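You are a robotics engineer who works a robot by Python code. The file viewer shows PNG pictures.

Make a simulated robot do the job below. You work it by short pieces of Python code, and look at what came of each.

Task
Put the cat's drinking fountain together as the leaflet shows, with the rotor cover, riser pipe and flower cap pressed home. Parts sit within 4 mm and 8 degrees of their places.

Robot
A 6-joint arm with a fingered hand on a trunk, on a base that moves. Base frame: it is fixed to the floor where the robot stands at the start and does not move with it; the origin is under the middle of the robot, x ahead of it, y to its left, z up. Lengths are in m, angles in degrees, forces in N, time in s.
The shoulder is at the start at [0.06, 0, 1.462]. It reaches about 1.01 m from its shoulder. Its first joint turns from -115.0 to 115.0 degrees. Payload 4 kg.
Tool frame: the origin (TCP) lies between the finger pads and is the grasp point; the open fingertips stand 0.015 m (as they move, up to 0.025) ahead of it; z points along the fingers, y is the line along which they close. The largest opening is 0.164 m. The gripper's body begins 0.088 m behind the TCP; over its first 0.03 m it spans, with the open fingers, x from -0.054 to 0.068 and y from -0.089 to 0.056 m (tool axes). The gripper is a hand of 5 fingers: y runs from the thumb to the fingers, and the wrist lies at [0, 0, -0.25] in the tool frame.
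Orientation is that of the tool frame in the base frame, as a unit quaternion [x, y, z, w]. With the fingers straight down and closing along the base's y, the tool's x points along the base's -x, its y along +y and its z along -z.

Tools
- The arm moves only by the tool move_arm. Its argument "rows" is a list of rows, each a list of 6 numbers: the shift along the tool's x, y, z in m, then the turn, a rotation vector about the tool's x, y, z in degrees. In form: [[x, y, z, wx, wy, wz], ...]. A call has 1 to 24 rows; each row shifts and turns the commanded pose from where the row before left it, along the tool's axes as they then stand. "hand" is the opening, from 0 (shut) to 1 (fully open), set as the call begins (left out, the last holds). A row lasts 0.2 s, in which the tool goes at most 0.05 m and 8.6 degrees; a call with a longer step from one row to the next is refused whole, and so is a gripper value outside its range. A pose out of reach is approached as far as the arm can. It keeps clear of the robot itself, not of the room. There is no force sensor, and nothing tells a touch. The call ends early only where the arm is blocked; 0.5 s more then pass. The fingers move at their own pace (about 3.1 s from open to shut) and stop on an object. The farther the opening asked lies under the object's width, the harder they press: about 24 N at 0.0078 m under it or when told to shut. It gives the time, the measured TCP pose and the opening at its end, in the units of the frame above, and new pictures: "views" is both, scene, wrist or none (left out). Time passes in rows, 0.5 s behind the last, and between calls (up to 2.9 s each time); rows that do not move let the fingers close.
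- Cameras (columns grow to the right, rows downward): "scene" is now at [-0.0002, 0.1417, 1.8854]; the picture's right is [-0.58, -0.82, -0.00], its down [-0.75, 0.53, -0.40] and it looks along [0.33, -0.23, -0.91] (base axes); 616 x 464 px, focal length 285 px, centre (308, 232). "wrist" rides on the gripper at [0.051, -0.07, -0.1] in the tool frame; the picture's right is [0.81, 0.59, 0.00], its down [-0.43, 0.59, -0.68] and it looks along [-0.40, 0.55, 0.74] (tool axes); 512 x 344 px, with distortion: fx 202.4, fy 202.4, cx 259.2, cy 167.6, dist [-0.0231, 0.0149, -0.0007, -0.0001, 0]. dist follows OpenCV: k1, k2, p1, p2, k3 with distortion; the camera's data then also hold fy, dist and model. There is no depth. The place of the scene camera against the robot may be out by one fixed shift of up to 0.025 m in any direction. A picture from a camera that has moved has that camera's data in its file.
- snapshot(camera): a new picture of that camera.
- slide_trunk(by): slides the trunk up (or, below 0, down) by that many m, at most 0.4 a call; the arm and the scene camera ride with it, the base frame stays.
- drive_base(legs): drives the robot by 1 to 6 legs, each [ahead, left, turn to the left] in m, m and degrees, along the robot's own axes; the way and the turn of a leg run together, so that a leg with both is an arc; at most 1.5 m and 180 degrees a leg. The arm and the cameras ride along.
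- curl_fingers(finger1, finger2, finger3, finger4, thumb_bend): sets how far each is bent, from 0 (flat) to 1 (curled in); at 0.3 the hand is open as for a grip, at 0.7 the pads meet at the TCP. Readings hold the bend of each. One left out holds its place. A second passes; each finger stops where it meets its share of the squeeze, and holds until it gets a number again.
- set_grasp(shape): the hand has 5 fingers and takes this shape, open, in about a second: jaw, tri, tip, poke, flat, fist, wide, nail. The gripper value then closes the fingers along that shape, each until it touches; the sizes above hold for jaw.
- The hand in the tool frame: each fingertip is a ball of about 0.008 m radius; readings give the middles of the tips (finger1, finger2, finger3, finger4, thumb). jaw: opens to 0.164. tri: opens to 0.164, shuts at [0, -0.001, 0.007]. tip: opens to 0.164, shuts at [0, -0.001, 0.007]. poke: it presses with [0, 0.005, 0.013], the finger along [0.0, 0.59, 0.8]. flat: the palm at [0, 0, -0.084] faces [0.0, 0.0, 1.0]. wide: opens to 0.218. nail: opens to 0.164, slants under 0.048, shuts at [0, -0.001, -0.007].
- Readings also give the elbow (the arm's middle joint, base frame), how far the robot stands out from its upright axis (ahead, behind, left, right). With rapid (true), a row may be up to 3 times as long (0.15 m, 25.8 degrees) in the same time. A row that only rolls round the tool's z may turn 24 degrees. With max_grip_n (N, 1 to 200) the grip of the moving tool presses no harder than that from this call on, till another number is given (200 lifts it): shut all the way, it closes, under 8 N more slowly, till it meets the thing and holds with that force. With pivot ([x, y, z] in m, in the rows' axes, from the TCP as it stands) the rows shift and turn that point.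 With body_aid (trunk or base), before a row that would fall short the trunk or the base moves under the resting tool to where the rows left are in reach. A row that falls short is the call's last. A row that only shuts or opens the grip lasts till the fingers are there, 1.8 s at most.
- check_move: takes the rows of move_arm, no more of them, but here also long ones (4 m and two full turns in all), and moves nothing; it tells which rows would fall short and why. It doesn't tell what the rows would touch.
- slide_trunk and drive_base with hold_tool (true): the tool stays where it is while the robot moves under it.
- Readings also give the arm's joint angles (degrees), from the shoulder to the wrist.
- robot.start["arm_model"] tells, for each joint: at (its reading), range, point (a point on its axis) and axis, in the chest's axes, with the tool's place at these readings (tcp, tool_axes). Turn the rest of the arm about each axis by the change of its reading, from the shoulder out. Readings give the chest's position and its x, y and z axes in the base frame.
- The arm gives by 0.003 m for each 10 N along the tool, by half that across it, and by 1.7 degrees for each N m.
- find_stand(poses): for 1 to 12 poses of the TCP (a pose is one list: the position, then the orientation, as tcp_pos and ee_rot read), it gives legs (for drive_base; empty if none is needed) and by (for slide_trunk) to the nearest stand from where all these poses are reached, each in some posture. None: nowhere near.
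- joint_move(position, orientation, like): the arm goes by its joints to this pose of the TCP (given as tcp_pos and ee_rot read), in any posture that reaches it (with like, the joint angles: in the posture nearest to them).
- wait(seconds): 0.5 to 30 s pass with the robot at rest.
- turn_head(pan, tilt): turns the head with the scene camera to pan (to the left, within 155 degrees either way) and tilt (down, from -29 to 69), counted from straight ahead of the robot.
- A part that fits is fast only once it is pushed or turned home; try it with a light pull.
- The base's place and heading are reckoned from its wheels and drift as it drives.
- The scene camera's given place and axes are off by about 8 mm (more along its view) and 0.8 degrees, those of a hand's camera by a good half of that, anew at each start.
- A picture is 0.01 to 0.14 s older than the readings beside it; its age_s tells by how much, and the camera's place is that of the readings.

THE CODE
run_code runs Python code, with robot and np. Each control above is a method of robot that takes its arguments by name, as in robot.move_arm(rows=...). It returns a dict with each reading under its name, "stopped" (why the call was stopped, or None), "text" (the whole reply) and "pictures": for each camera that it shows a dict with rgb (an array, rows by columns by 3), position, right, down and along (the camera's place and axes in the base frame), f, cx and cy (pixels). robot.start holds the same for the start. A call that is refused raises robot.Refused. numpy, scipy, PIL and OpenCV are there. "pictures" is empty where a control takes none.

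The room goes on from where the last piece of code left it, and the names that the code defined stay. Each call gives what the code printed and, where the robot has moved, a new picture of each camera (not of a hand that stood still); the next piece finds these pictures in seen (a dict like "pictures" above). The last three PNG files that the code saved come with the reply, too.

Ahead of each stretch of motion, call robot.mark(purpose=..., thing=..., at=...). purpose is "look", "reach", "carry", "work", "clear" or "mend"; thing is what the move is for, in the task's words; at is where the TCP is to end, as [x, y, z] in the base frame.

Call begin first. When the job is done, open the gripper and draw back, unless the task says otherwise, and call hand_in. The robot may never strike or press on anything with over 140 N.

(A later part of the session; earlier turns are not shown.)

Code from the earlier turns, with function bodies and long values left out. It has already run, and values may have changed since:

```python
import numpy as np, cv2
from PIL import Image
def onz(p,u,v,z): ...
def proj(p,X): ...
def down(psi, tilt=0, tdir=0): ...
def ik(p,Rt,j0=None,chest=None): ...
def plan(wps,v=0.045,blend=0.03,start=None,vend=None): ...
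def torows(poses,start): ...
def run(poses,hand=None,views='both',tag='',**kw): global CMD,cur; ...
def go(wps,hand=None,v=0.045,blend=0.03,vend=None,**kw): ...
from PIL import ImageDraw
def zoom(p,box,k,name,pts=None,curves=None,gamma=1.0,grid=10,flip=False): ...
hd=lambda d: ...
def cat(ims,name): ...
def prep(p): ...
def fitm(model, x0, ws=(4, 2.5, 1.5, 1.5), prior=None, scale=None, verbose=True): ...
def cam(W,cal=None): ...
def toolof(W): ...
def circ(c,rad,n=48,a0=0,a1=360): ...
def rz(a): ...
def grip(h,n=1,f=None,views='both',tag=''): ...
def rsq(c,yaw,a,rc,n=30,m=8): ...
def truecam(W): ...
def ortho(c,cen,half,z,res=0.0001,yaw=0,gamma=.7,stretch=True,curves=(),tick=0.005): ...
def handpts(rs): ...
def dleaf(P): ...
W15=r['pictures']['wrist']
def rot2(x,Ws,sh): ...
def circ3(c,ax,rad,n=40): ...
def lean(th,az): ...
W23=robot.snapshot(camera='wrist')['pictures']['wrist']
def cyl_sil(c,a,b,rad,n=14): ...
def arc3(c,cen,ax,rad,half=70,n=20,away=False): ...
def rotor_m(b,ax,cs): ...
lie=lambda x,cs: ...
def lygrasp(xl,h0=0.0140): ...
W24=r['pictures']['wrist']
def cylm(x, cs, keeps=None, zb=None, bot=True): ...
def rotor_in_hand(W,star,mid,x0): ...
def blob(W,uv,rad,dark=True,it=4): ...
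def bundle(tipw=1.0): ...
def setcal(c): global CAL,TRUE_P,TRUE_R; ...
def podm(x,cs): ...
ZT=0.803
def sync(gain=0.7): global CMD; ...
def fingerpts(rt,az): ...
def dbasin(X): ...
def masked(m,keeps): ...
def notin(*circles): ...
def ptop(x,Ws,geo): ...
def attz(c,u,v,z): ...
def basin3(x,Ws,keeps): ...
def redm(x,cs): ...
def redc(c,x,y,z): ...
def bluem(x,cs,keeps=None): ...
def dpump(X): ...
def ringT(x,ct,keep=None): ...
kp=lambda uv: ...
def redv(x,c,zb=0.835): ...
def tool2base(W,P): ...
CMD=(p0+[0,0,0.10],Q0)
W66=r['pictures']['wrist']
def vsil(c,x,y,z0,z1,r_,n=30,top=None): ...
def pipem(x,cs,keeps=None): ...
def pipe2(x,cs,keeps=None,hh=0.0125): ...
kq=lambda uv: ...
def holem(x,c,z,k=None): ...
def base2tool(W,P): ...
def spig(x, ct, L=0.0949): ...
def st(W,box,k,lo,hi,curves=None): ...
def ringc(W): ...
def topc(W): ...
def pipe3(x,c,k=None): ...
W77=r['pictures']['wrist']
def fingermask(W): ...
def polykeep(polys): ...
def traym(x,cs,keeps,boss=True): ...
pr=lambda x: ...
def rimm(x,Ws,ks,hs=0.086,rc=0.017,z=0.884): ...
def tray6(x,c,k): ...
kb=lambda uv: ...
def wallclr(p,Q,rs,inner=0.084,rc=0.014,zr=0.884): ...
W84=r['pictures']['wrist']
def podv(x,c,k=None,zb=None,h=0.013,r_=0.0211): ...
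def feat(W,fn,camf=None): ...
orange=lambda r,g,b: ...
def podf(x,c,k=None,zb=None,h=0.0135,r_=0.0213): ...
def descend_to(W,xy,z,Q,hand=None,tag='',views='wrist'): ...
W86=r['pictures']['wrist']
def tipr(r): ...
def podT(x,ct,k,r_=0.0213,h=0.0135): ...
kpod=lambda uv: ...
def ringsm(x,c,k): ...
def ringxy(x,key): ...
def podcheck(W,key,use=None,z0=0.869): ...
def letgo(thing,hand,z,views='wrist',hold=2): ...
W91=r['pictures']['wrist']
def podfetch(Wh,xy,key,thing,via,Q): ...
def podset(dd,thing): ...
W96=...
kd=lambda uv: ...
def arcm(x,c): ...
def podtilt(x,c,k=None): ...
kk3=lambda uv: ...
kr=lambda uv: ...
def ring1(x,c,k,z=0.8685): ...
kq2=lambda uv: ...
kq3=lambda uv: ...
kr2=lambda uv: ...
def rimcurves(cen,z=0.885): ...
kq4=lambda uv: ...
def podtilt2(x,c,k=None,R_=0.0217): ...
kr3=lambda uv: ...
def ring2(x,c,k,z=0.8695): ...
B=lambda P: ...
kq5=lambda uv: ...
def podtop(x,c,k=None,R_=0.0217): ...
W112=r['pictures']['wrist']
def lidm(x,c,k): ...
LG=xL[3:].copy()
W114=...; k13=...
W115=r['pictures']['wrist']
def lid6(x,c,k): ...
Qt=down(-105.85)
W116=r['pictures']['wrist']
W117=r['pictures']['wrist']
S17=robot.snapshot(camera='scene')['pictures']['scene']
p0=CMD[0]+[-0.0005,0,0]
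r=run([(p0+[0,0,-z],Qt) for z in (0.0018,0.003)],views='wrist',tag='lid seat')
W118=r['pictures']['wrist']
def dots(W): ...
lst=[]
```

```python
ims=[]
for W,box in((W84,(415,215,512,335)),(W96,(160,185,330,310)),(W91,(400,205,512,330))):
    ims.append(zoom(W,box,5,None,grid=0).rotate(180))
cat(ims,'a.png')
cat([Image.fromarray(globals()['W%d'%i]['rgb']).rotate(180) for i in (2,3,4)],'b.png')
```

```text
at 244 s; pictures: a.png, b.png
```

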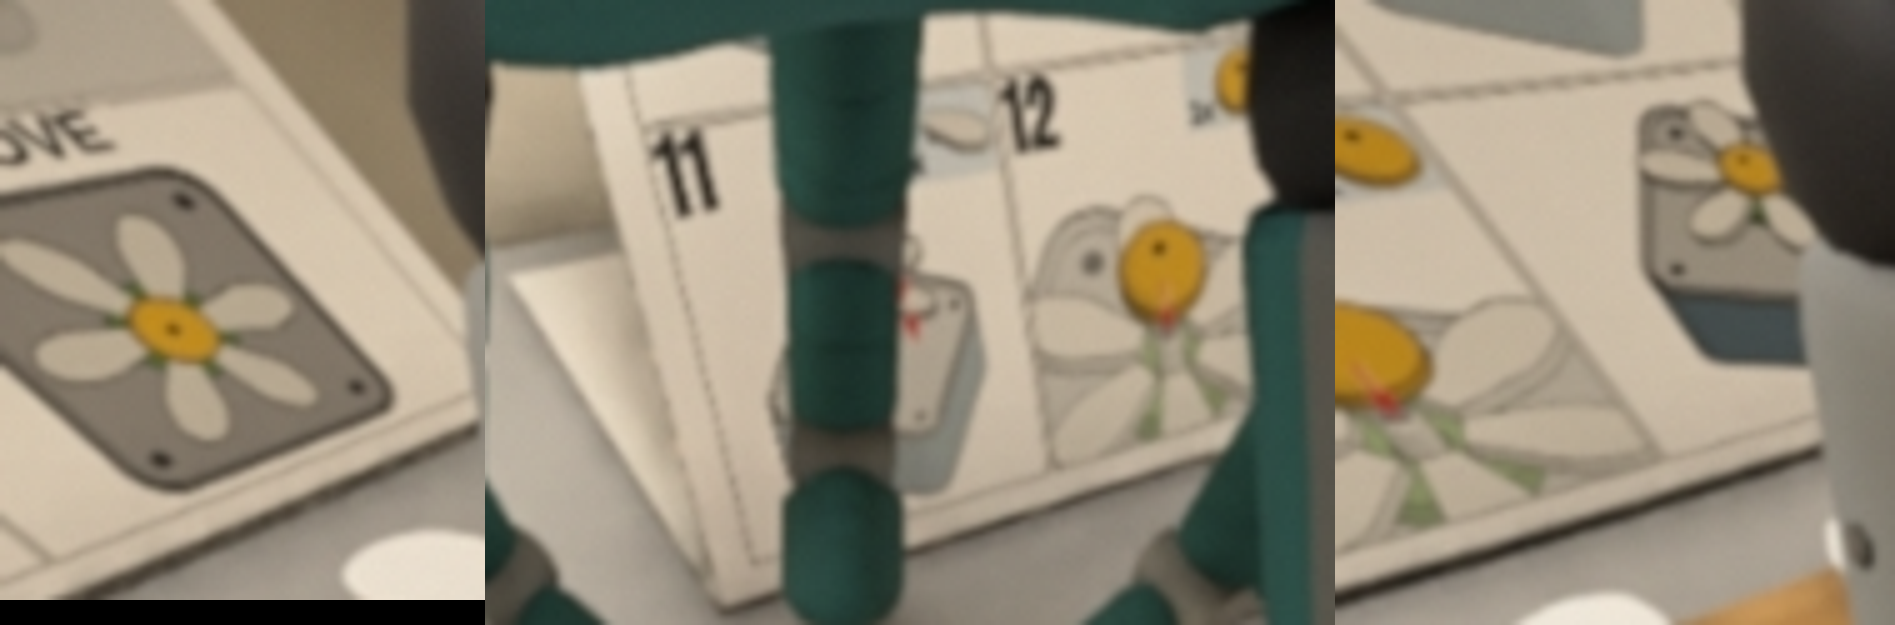

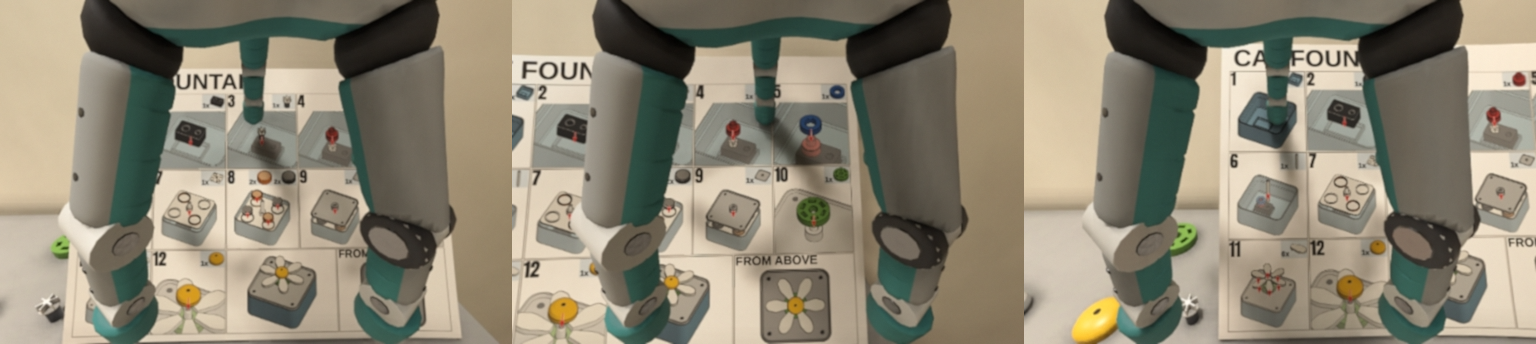

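```python
Qh=down(-78)
HUB0=np.array([0.7095,-0.179])
for z in(0.89,0.852,0.819):
    p=np.r_[HUB0,z];P,Rr=handpts(0.047);print(z,ik(p,Qh),np.round((dleaf(p+Qh.apply(P))-Rr).min()*1000,1))
c=cam(W112);print(onz(c,188.5,257.5,0.804),onz(c,245,268,0.804),onz(c,274,276,0.804))
print(robot.check_move(rows=torows([(np.r_[HUB0,0.817],Qh)],CMD))['text'])
```

```text
0.89 (array([  7.9,  81.1,   0. ,  56.8,   0.1,  42. , -20. ]), 0.0) 32.6
0.852 (array([  7.9,  87.3,   0. ,  50.6,   0.1,  42.1, -20. ]), 0.0) 41.1
0.819 (array([  7.9,  93.5,   0. ,  43.4,   0.1,  43.1, -20. ]), 0.0) 38.2
[ 0.5669 -0.2593  0.804 ] [ 0.6809 -0.2682  0.804 ] [ 0.7541 -0.2882  0.804 ]
every row is in reach
fingertips at the last pose, as now bent (base frame): [[0.701, -0.162, 0.813], [0.725, -0.164, 0.812], [0.729, -0.187, 0.812], [0.709, -0.199, 0.813], [0.691, -0.184, 0.813]]
at 244 s; pictures: scene, wrist
```

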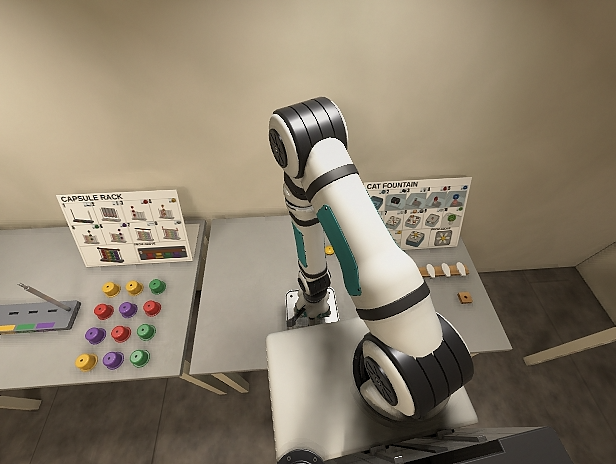

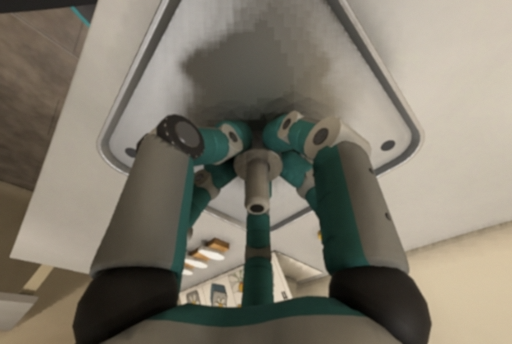

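```python
robot.mark(purpose='clear',thing='lid',at=[0.3215,-0.005,0.965])
p0=CMD[0].copy()
r=run([(p0+[0,0,0.002],Qt),(p0+[0,0,0.004],Qt),(p0+[0,0,0.006],Qt)]+plan([(np.array([p0[0],p0[1],0.966]),Qt)],v=0.03,start=(p0+[0,0,0.006],Qt),vend=0.02),hand=0.46,views='wrist',tag='off lid')
W119=r['pictures']['wrist'];print(toolof(W119)[0])
robot.mark(purpose='reach',thing='green hub',at=[0.7095,-0.179,0.819])
r=go([(np.array([0.55,-0.085,0.965]),down(-88)),(np.array([0.708,-0.177,0.90]),Qh),(np.array([0.708,-0.179,0.854]),Qh)],v=0.048,blend=0.04,vend=0.012,views='both',tag='hub hover')
W120=r['pictures']['wrist'];S18=r['pictures']['scene'];print(toolof(W120)[0])
Image.fromarray(W119['rgb']).resize((1024,688),Image.BICUBIC).save('a.png')
zoom(W120,(190,70,330,190),7,'b.png',gamma=.9)
```

```text
t 245.4 tcp [ 0.3205 -0.0053  0.9666] err mm [ 1.1 -0.2  0.6] rot err [-0.2  0.   0.2] w 0.0752 j [-18.2, 44.0, 0.0, 141.6, 0.8, -5.7, 32.9] chest z 1.3977 stopped None
[ 0.3212 -0.004   0.967 ]
t 248.6 tcp [ 0.7079 -0.1806  0.8546] err mm [-0.1 -1.6  0.6] rot err [ 0.1 -0.1  0. ] w 0.0756 j [7.8, 86.1, 0.0, 52.2, 0.2, 41.5, -20.1] chest z 1.3957 stopped None
[ 0.7094 -0.1798  0.8547]
at 249 s; pictures: scene, wrist, a.png, b.png
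```

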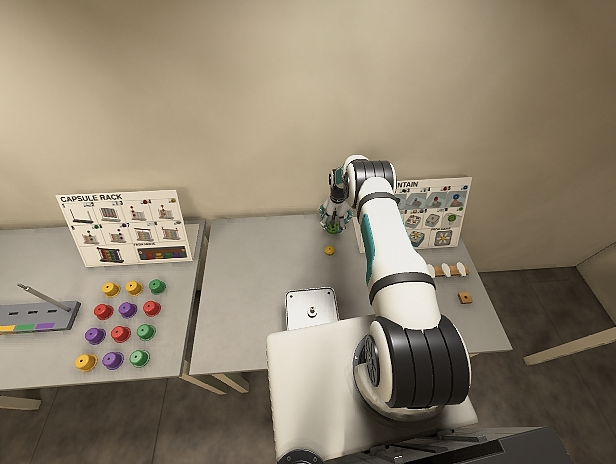

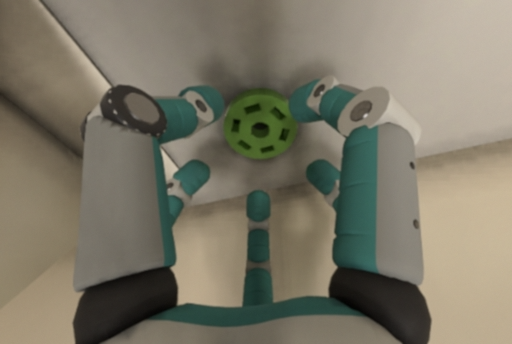

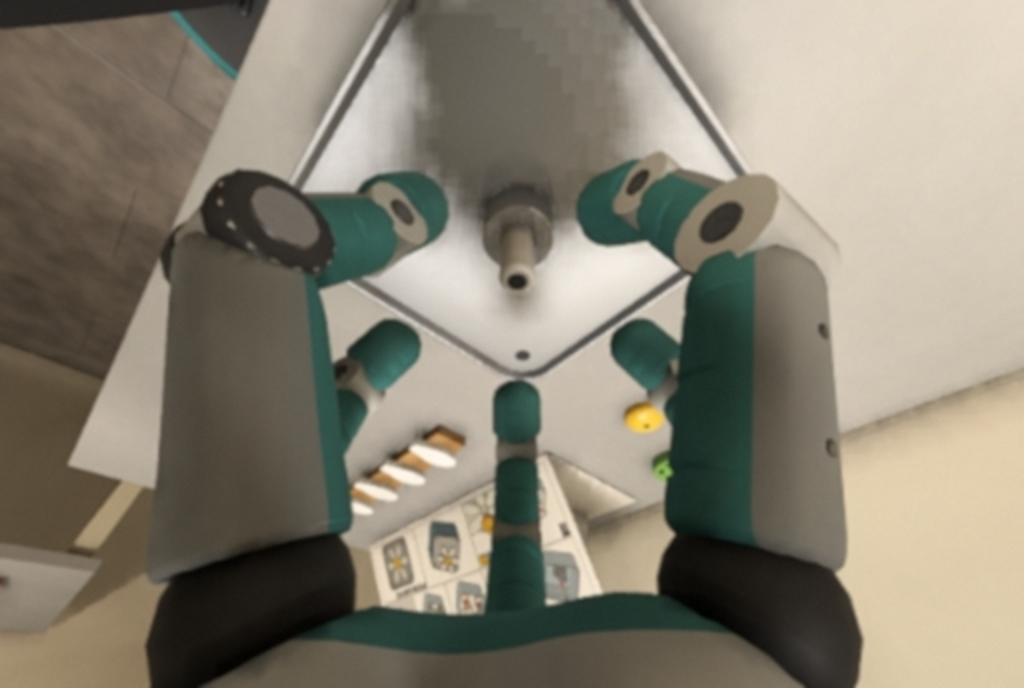

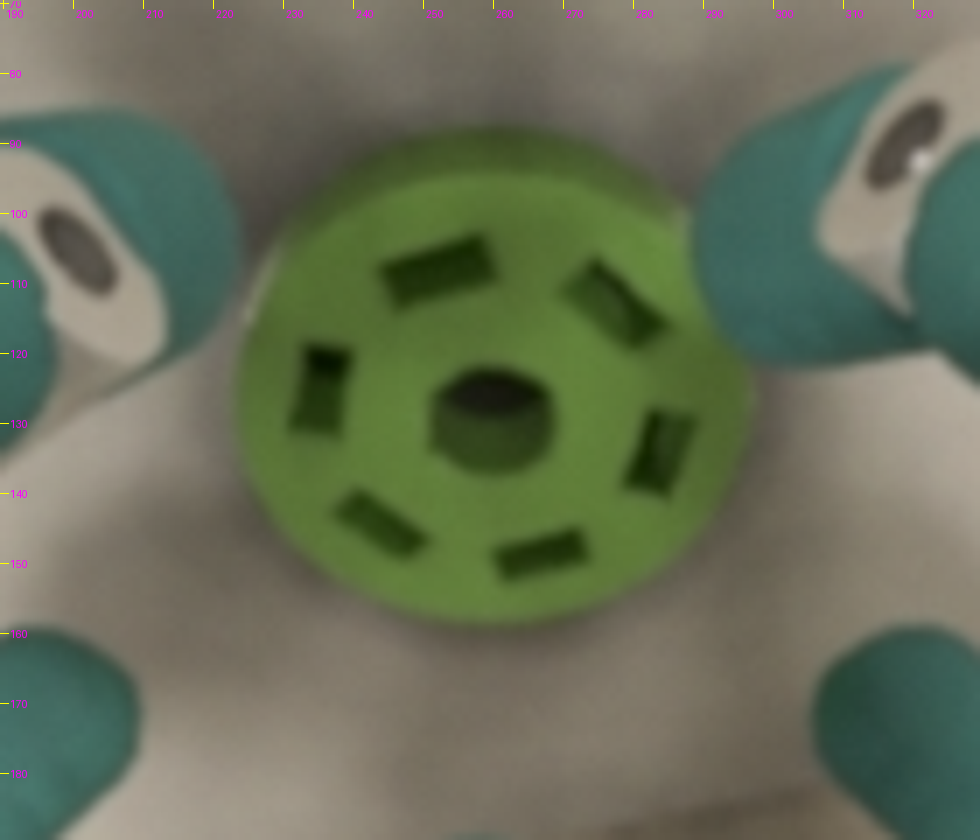

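```python
c=cam(W120)
def slots(C,yaw,rs,a,b,n=8):
    out=[]
    for k in range(6):
        Rk=rz(yaw+60*k);q=[np.array(C)+Rk.apply([rs+sx*b,sy*a,0]) for sx,sy in((1,1),(-1,1),(-1,-1),(1,-1))]
        for j in range(4):
            t=np.linspace(0.2,0.8,n if j%2 else 4)[:,None];out.append(q[j]*(1-t)+q[(j+1)%4]*t)
    return out
def hubm(x,c,k=None,zb=None,outline=True):
    cx,cy,zt,yaw,Rh,rh,rs,a,b=x;h=hd(c['position']-[cx,cy,0]);C=[cx,cy,zt]
    out=[(c,P,None,k) for P in slots(C,yaw,rs,a,b)]
    if outline: out+=[(c,circ(C,Rh,70),None,k)]
    if zb is not None: out+=[(c,circ(C,rh,30),None,k),(c,circ([cx,cy,zb],Rh,24,h-35,h+35),None,k)]
    return out
kh=lambda uv:~((uv[:,0]>286)&(uv[:,1]<123))
g0_=onz(c,260,129.5,0.815)
xH=fitm(lambda x:hubm(x,c,kh,ZT),[g0_[0],g0_[1],0.815,-7,0.030,0.0075,0.020,0.006,0.003],ws=(2,1.5,1.2,1.2))
zoom(W120,(210,75,310,170),9,'a.png',curves=[proj(c,P) for _,P,_,_ in hubm(xH,c,None,ZT)])
c9=cam(W119)
def bossm(x,c): 
    a=hd(c['position']-[x[0],x[1],0]);return [(c,circ([x[0],x[1],0.9055],0.016,30,a+100,a+260),None,lambda uv:np.abs(uv[:,0]-258.5)>11),(c,circ([x[0],x[1],0.8855],0.016,20,a-55,a+55),None,None),(c,circ([x[0],x[1],x[2]],0.0036,30),None,None)]
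xB9=fitm(lambda x:bossm(x,c9),[0.3213,-0.0046,0.940],ws=(2,1.5,1.2))
```

```text
fit [ 0.7091 -0.1776  0.8159 -6.7057  0.0295  0.0073  0.0197  0.0058  0.0028] n 261 med res px 0.1
fit [ 0.3225 -0.0046  0.9391] n 65 med res px 0.09
at 249 s; pictures: a.png
```

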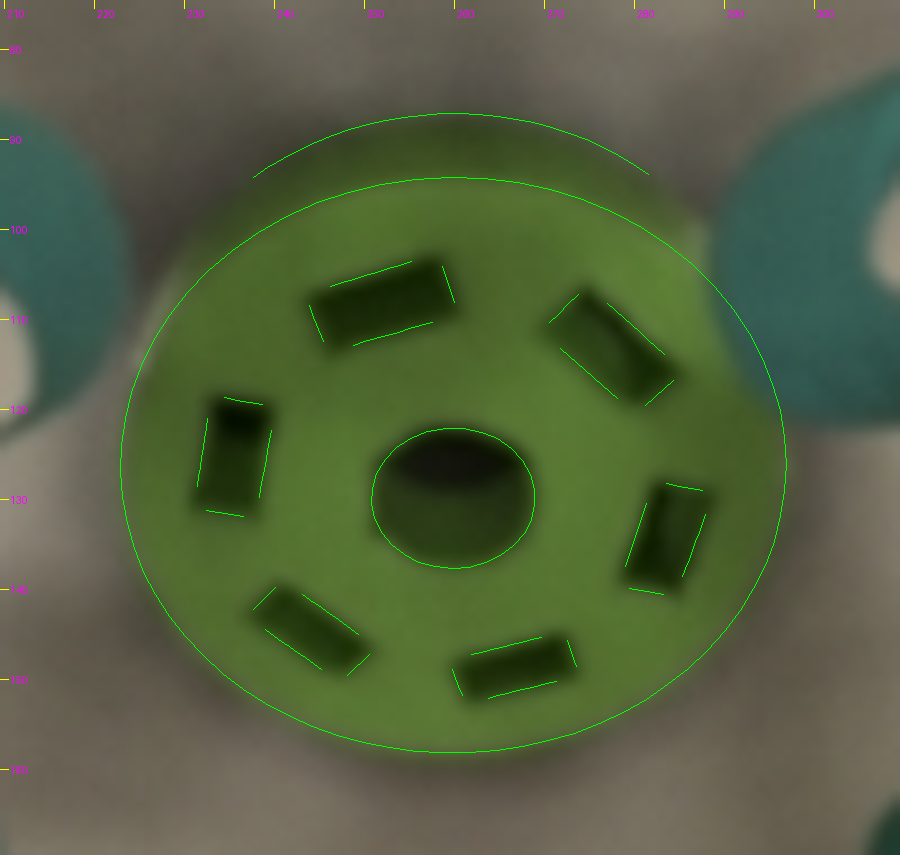

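```python
r=descend_to(W120,xH[:2],0.8192,Qh,hand=0.42,tag='hub down');W121=r['pictures']['wrist'];c=cam(W121)
HG=xH[4:].copy()
x=fitm(lambda x:hubm([x[0],x[1],xH[2],x[2],*HG],c,None,None,False),[xH[0],xH[1],xH[3]],ws=(3,2,1.2));o=base2tool(W121,[x[0],x[1],xH[2]]);print(o*1000)
if np.hypot(o[0],o[1])<0.003:
    r=grip(0.31,1,10,views='wrist',tag='grip hub');W122=r['pictures']['wrist'];c=cam(W122)
    kh2=lambda uv:~(((uv[:,0]<240)|(uv[:,0]>274))&(uv[:,1]<140))
    xH2=fitm(lambda x:hubm([x[0],x[1],xH[2],x[2],*HG],c,kh2,None,False),x,ws=(3,2,1.2));print(base2tool(W122,[xH2[0],xH2[1],xH[2]])*1000,toolof(W122)[0])
    zoom(W122,(190,90,330,210),7,'a.png',curves=[proj(c,P) for _,P,_,_ in hubm([xH2[0],xH2[1],xH[2],xH2[2],*HG],c)])
```

```text
t 249.9 tcp [ 0.7093 -0.1753  0.8191] err mm [1.6 1.4 0.6] rot err [ 0.1 -0.1  0. ] w 0.0676 j [7.5, 92.3, 0.0, 45.2, 0.2, 42.3, -19.8] chest z 1.3958 stopped None
fit [ 0.7096 -0.1773 -6.7809] n 144 med res px 0.11
[-1.1683 -0.2557  5.1275]
t 251.0 tcp [ 0.7092 -0.1758  0.8187] err mm [1.5 0.9 0.2] rot err [ 0.1 -0.1  0. ] w 0.0538 j [7.6, 92.4, 0.0, 45.2, 0.2, 42.3, -19.9] chest z 1.3957 stopped None
bend [0.57, 0.57, 0.56, 0.56, 0.57] tips r [34.6 35.3 36.3 36.5 34.5] z [6.4 7.1 6.6 6.1 7.1]
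fit [ 0.7099 -0.1773 -6.4025] n 135 med res px 0.18
[-0.8558  0.2505  4.7225] [ 0.7095 -0.1766  0.8207]
at 251 s; pictures: scene, wrist, a.png
```

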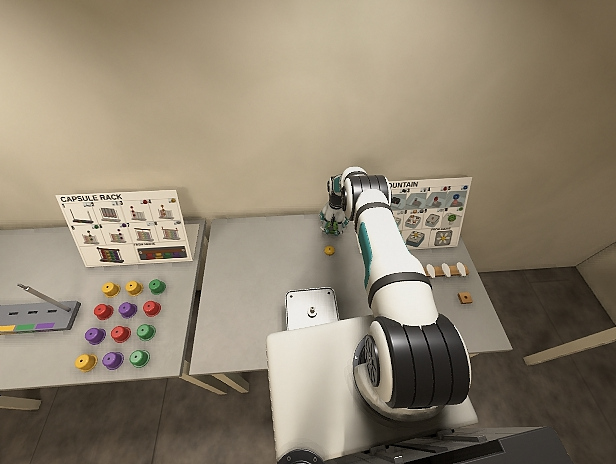

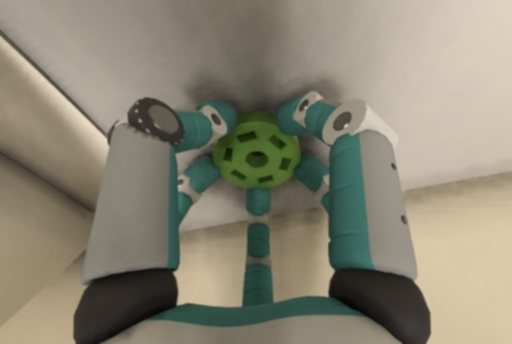

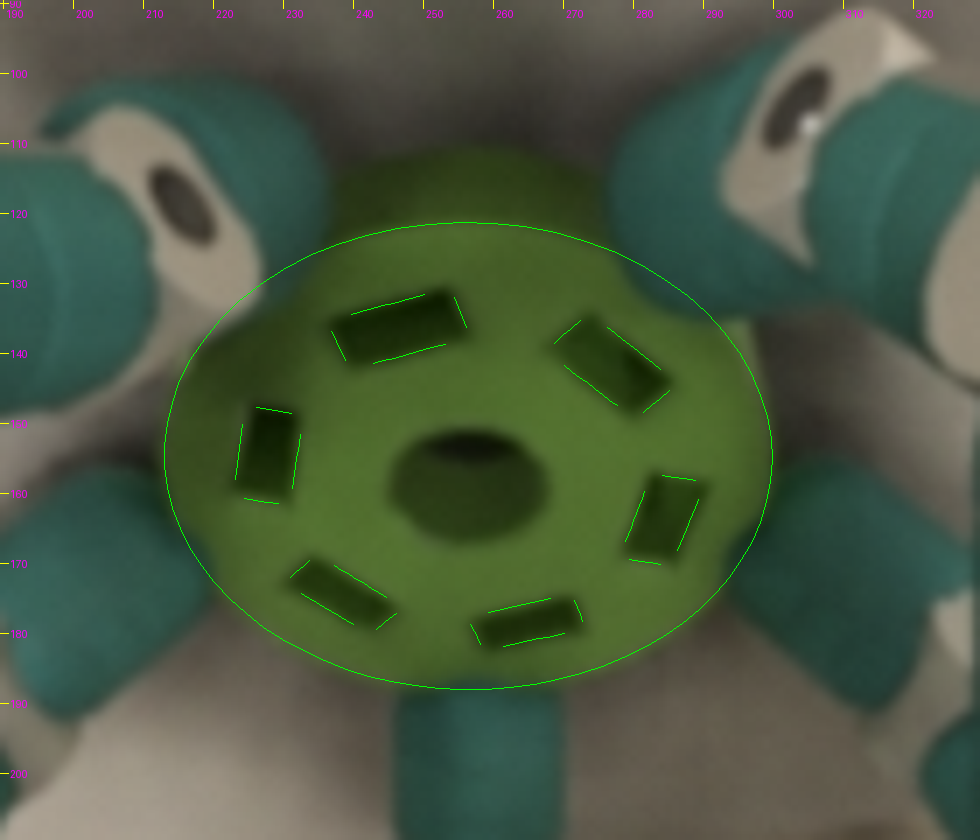

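```python
Qt=down(-106.8);PIPE=np.array([0.3218,-0.0052])
ph=np.r_[PIPE,0.968]-Qt.apply([-0.0005,0.0,0])-[0.001,-0.0002,0.0006]
robot.mark(purpose='carry',thing='green hub',at=[0.3218,-0.0052,0.922])
r=go([(CMD[0]+[0,0.002,0.06],Qh),(np.array([0.58,-0.10,0.965]),down(-90)),(np.array([ph[0]+0.008,ph[1],0.985]),Qt),(ph,Qt)],v=0.042,blend=0.04,vend=0.007,views='wrist',tag='hub over pipe')
W123=r['pictures']['wrist'];print(tipr(r),toolof(W123)[0]);c=cam(W123)
xH3=fitm(lambda x:hubm([x[0],x[1],toolof(W123)[0][2]-0.0047,x[2],*HG],c,kh2,None,False),[PIPE[0],PIPE[1],-35.3],ws=(3,2,1.2))
zoom(W123,(190,70,330,210),7,'a.png',curves=[proj(c,P) for _,P,_,_ in hubm([xH3[0],xH3[1],toolof(W123)[0][2]-0.0047,xH3[2],*HG],c)+bossm([xH3[0],xH3[1],0.94],c)])
```

```text
t 254.5 tcp [ 0.3224 -0.0044  0.9688] err mm [1.5 0.1 1.4] rot err [ 0.   0.2 -0. ] w 0.0543 j [-18.2, 43.8, 0.0, 141.3, -1.0, -4.9, 35.8] chest z 1.3973 stopped None
0.03494722565544752 [ 0.3232 -0.005   0.9677]
fit [  0.3235  -0.0061 -35.2325] n 136 med res px 0.2
at 254 s; pictures: scene, wrist, a.png
```

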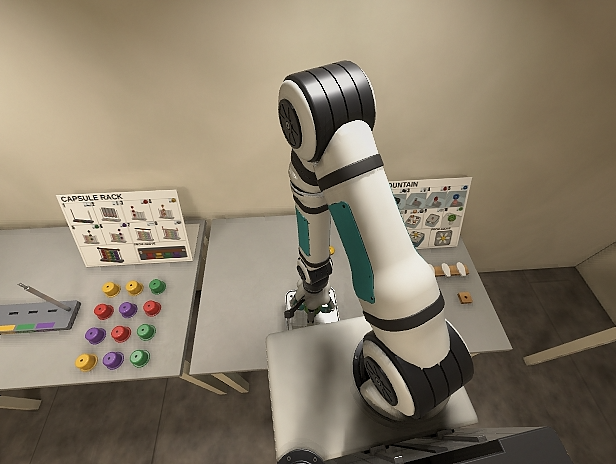

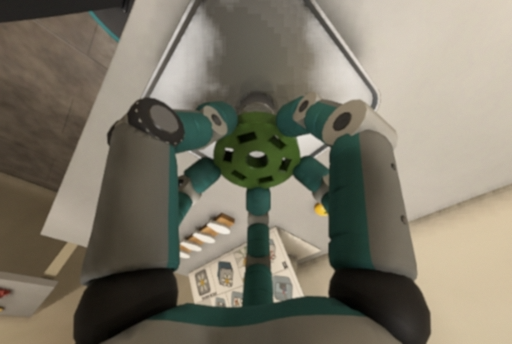

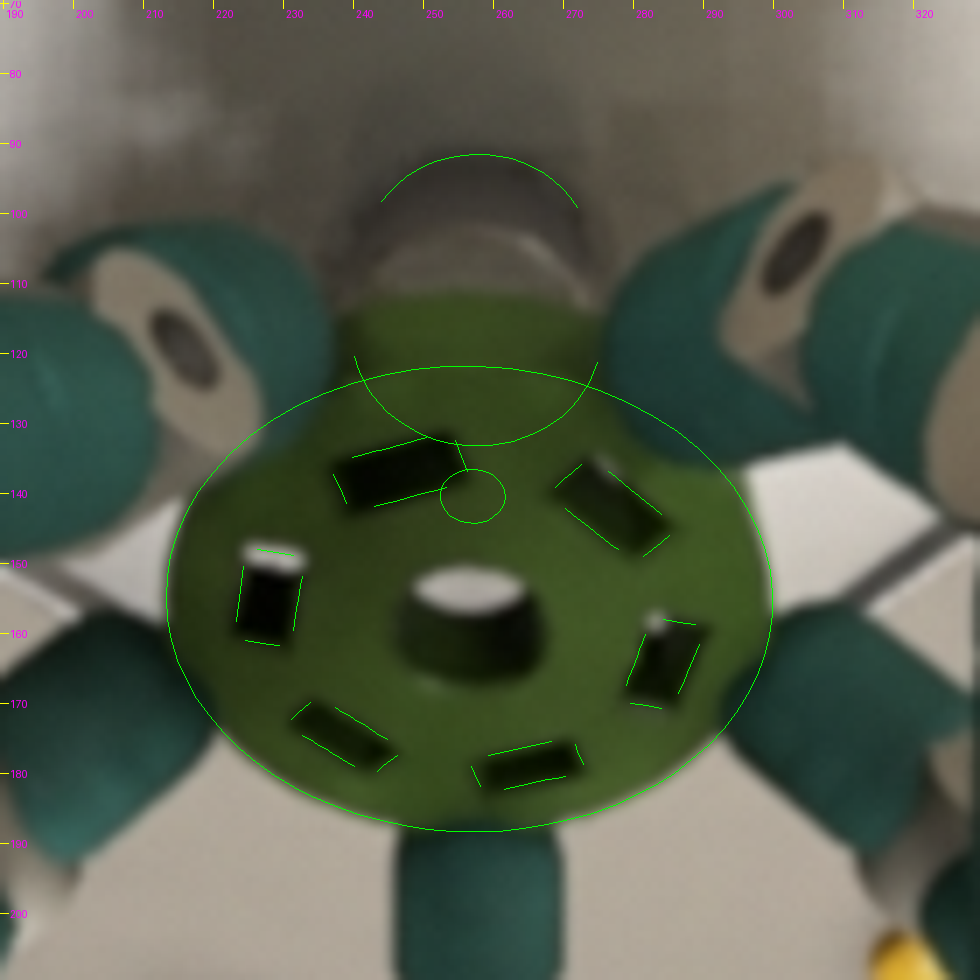

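```python
p0=CMD[0]+[-0.0008,-0.0001,0]
r=run([(p0+[0,0,-z],Qt) for z in (0.005,0.009,0.013,0.017,0.023,0.032,0.040,0.0445,0.0468)],views='wrist',tag='hub on pipe')
W124=r['pictures']['wrist'];print(tipr(r),toolof(W124)[0]);c=cam(W124)
cat([zoom(W,(190,90,330,230),5,None,gamma=.8) for W in(W123,W124)],'a.png')
```

```text
t 256.4 tcp [ 0.3221 -0.0033  0.9265] err mm [2.  1.3 5.9] rot err [ 0.1  0.1 -0. ] w 0.0545 j [-18.1, 52.5, 0.0, 137.0, -0.5, -9.4, 35.4] chest z 1.398 stopped None
0.03482784898187109 [ 0.3224 -0.0049  0.9265]
at 256 s; pictures: scene, wrist, a.png
```

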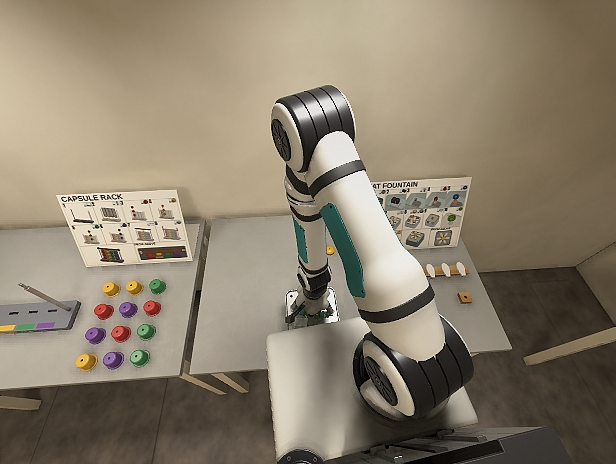

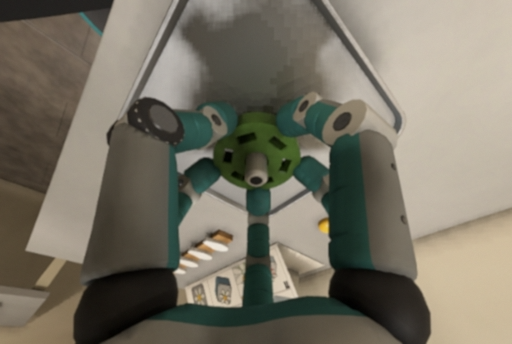

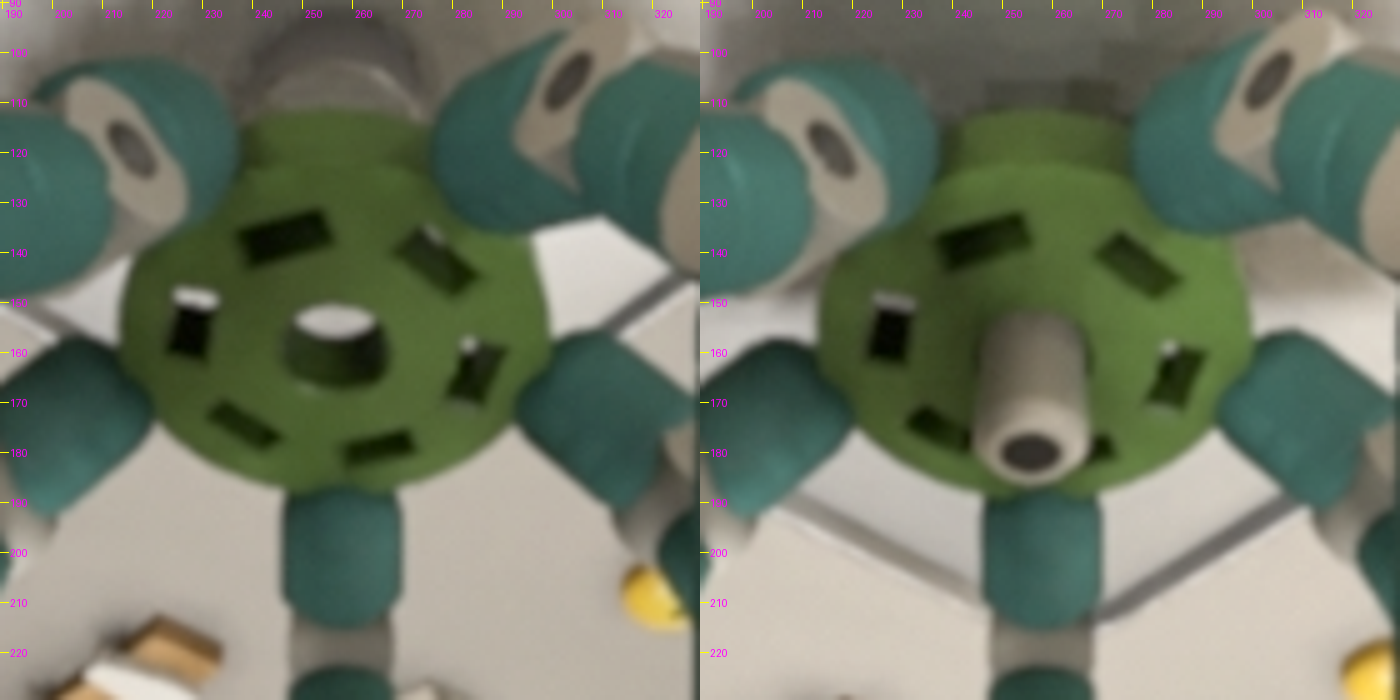

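```python
ct=truecam(W124)
def topz(W,z0,xy):
    ct=truecam(W);return fitm(lambda x:[(ct,circ([xy[0],xy[1],x[0]],0.0036,30)+np.array([0.81,0.59,0])*x[1],None,None)],[z0,0],ws=(3,2,1.2),verbose=False)
h4=fitm(lambda x:hubm([x[0],x[1],x[2],x[3],*HG],ct,lambda uv:kh2(uv)&~((uv[:,0]>243)&(uv[:,0]<269)&(uv[:,1]>150)),None,False),[-0.0008,0.0002,0.0045,hd(base2tool(W123,[1,0,0])-base2tool(W123,[0,0,0]))+35.2],ws=(3,2,1.2))
print('pipe top in tool, W124',topz(W124,-0.015,h4[:2]))
c8=truecam(W118)
b8=fitm(lambda x:[(c8,circ([x[0],x[1],x[2]],0.016,60),None,lambda uv:(np.abs(uv[:,0]-257)>13)|(uv[:,1]<152))],[0,0,-0.0015],ws=(2.5,1.5,1.2))
print('pipe top in tool, W118',topz(W118,-0.035,b8[:2]))
# lid lip lines
HJH=[[(125,108),(150,97),(175,108),(205,100),(240,110),(278,108),(305,92),(330,100),(362,98),(398,135),(418,275),(440,344),(70,344),(82,275),(103,130)]]
kH=polykeep(HJH)
def lidfit(W,k,z0):
    c=cam(W);return fitm(lambda x:[(c,rsq([x[0],x[1],x[2]],x[3],LG[1],0.014),None,k)],[0.322,-0.005,z0,-5.2],ws=(2.5,1.5,1.2))
kH2=lambda uv:kH(uv)|((uv[:,1]>185)&(uv[:,1]<215)&(((uv[:,0]>215)&(uv[:,0]<243))|((uv[:,0]>272)&(uv[:,0]<305))))
HJ46=[[(98,95),(125,83),(165,95),(190,85),(226,92),(226,125),(162,145),(165,185),(185,158),(212,160),(212,190),(175,230),(178,344),(70,344),(75,275),(80,130)],[(286,95),(322,74),(345,88),(385,85),(422,125),(425,275),(440,344),(325,344),(333,215),(304,180),(308,158),(340,160),(338,135),(286,122)],[(243,188),(272,188),(275,344),(242,344)]]
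k46=polykeep(HJ46)
la=lidfit(W118,k13,0.8855);lb=lidfit(W119,k46,0.8855);lc=lidfit(W124,kH2,0.8855)
cat([zoom(W,(90,0,430,230),2,None,curves=[proj(cam(W),rsq(l[:3],l[3],LG[1],0.014))]) for W,l in((W118,la),(W119,lb),(W124,lc))],'a.png')
print(toolof(W118)[0],toolof(W119)[0],toolof(W124)[0])
hb=fitm(lambda x:[(ct,circ([h4[0],h4[1],x[0]],0.0295,20,-54-18,-54+18),None,None)],[0.017],ws=(2.5,1.5,1.2))
```

```text
fit [ -0.0005  -0.0001   0.0027 108.1313] n 113 med res px 0.14
pipe top in tool, W124 [-0.0153 -0.0003]
fit [ 0.      0.0006 -0.003 ] n 48 med res px 0.23
pipe top in tool, W118 [-0.0358 -0.0003]
fit [ 0.3222 -0.0053  0.887  -5.0381] n 79 med res px 0.14
fit [ 0.3223 -0.0046  0.8874 -5.0457] n 86 med res px 0.05
fit [ 0.3221 -0.0065  0.8881 -5.0355] n 61 med res px 0.08
[ 0.3217 -0.0052  0.9042] [ 0.3212 -0.004   0.967 ] [ 0.3224 -0.0049  0.9265]
fit [0.0158] n 20 med res px 0.08
at 256 s; pictures: none, as the robot has not moved
```

```python
cat([zoom(W66,(260,70,400,180),6,None,gamma=1.3),zoom(W96,(0,135,110,245),6,None,gamma=1.3)],'a.png')
cat([zoom(W86,(395,170,512,265),7,None,gamma=1.3),zoom(W91,(405,135,512,225),7,None,gamma=1.3)],'b.png')
cat([Image.fromarray(W15['rgb']),Image.fromarray(W23['rgb']),Image.fromarray(W24['rgb'])],'c.png')
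```

```text
at 256 s; pictures: a.png, b.png, c.png
```

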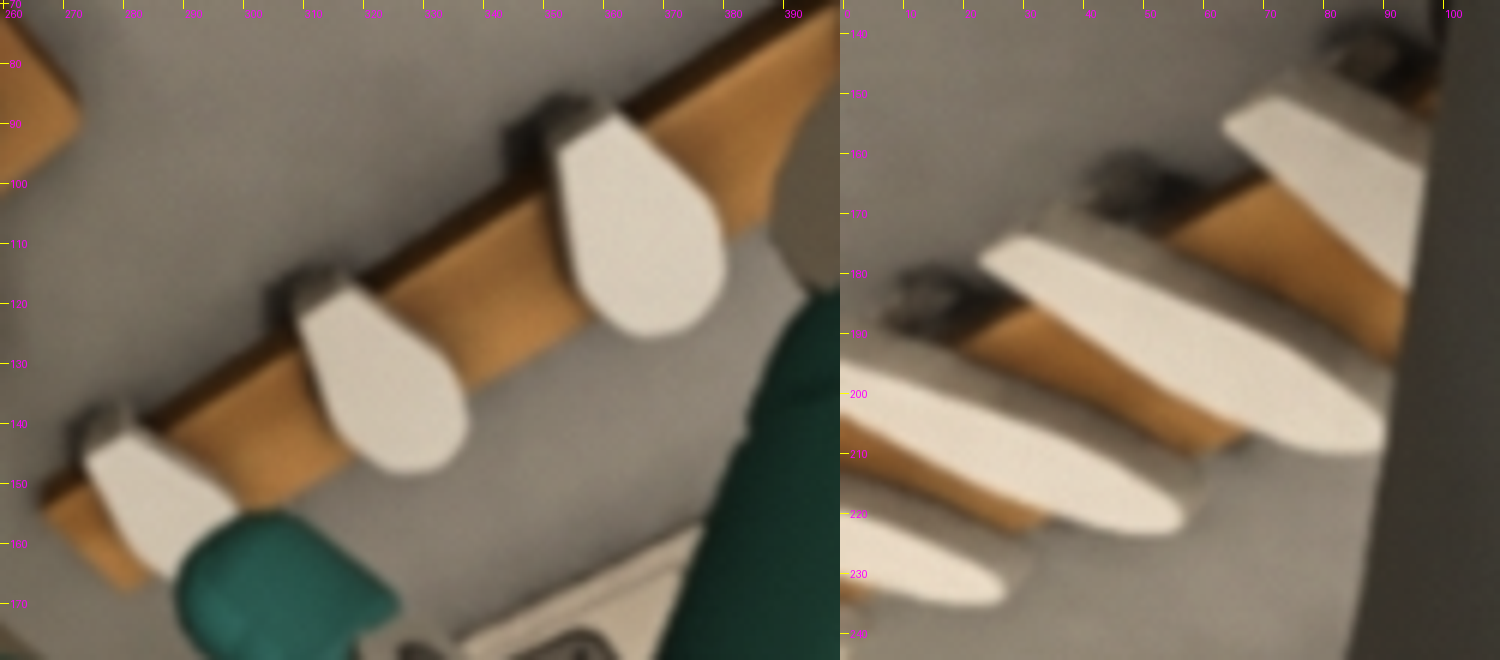

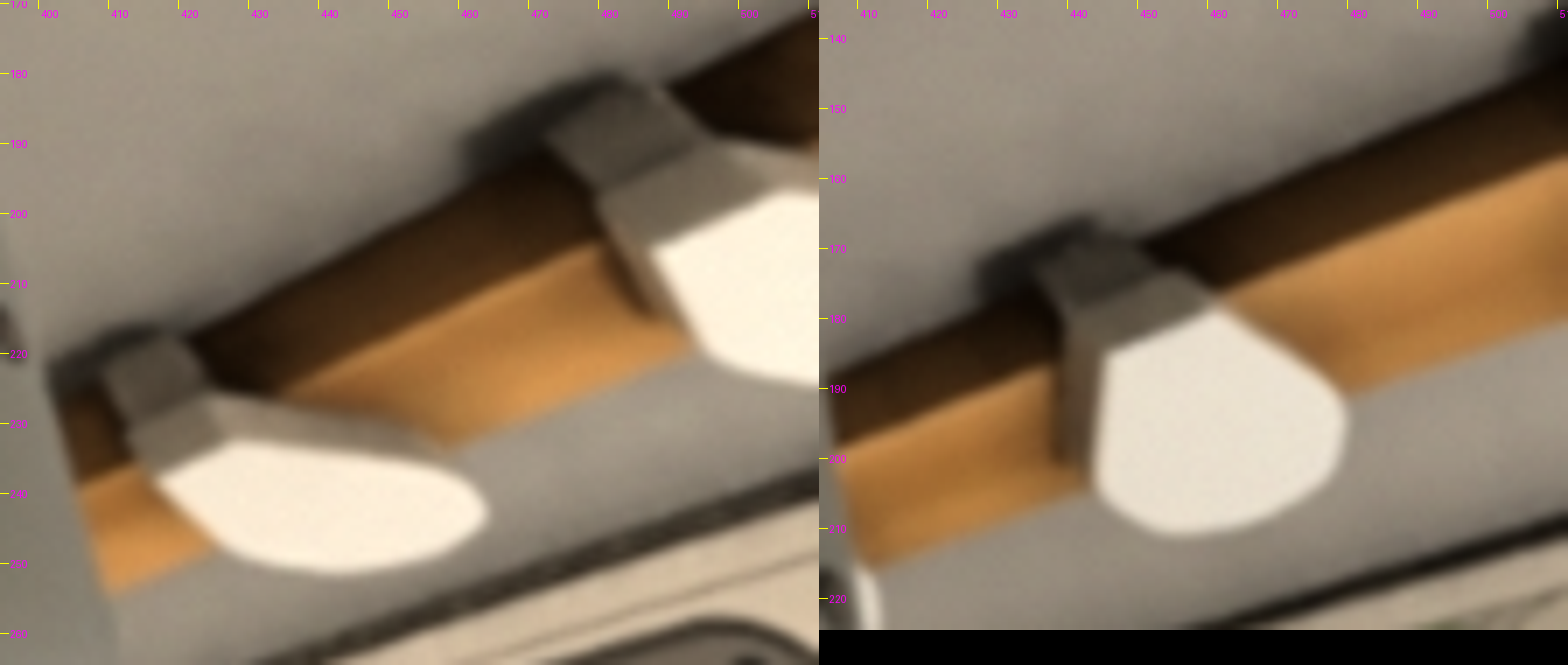

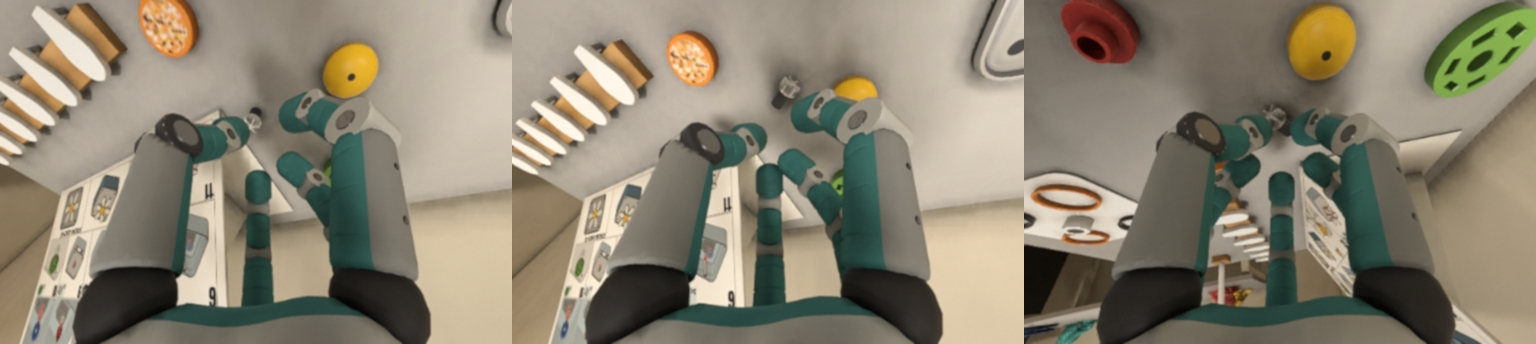

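```python
def ortho2(c,x0,x1,y0,y1,z,res=0.0003,gamma=1.0,tick=0.01,curves=()):
    xs=np.arange(x1,x0,-res);ys=np.arange(y1,y0,-res);X,Y=np.meshgrid(xs,ys,indexing='ij')
    P=np.stack([X.ravel(),Y.ravel(),np.full(X.size,z)],1);uv=proj(c,P);uv[((P-c['position'])@c['along'])<0.02]=-10
    uv=uv.reshape(len(xs),len(ys),2).astype(np.float32)
    im=cv2.remap(c['rgb'].astype(np.float32),uv[...,0],uv[...,1],cv2.INTER_CUBIC).clip(0,255)
    im=Image.fromarray((255*(im/255)**gamma).astype(np.uint8));d=ImageDraw.Draw(im)
    for v in np.arange(np.ceil(y0/tick),y1/tick)*tick:
        q=(y1-v)/res;d.line([q,0,q,6],fill=(255,255,0))
        if round(v/tick)%2==0: d.text((q+2,6),'%d'%round(v*1000),fill=(255,0,255))
    for v in np.arange(np.ceil(x0/tick),x1/tick)*tick:
        q=(x1-v)/res;d.line([0,q,6,q],fill=(255,255,0));d.text((8,q-5),'%d'%round(v*1000),fill=(255,0,255))
    for C in curves: d.line([((y1-y)/res,(x1-x)/res) for x,y,_ in C],fill=(0,255,0))
    return im
def vcat(ims,name):
    o=Image.new('RGB',(max(i.width for i in ims),sum(i.height for i in ims)));y=0
    for i in ims:o.paste(i,(0,y));y+=i.height
    o.save(name)
vcat([ortho2(cam(W),0.37,0.51,-0.68,-0.27,0.822) for W in(W66,W91,W96)],'a.png')
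vcat([ortho2(cam(W),0.37,0.51,-0.68,-0.27,0.822) for W in(W15,W23,W77)],'b.png')
```

```text
at 256 s; pictures: a.png, b.png
```

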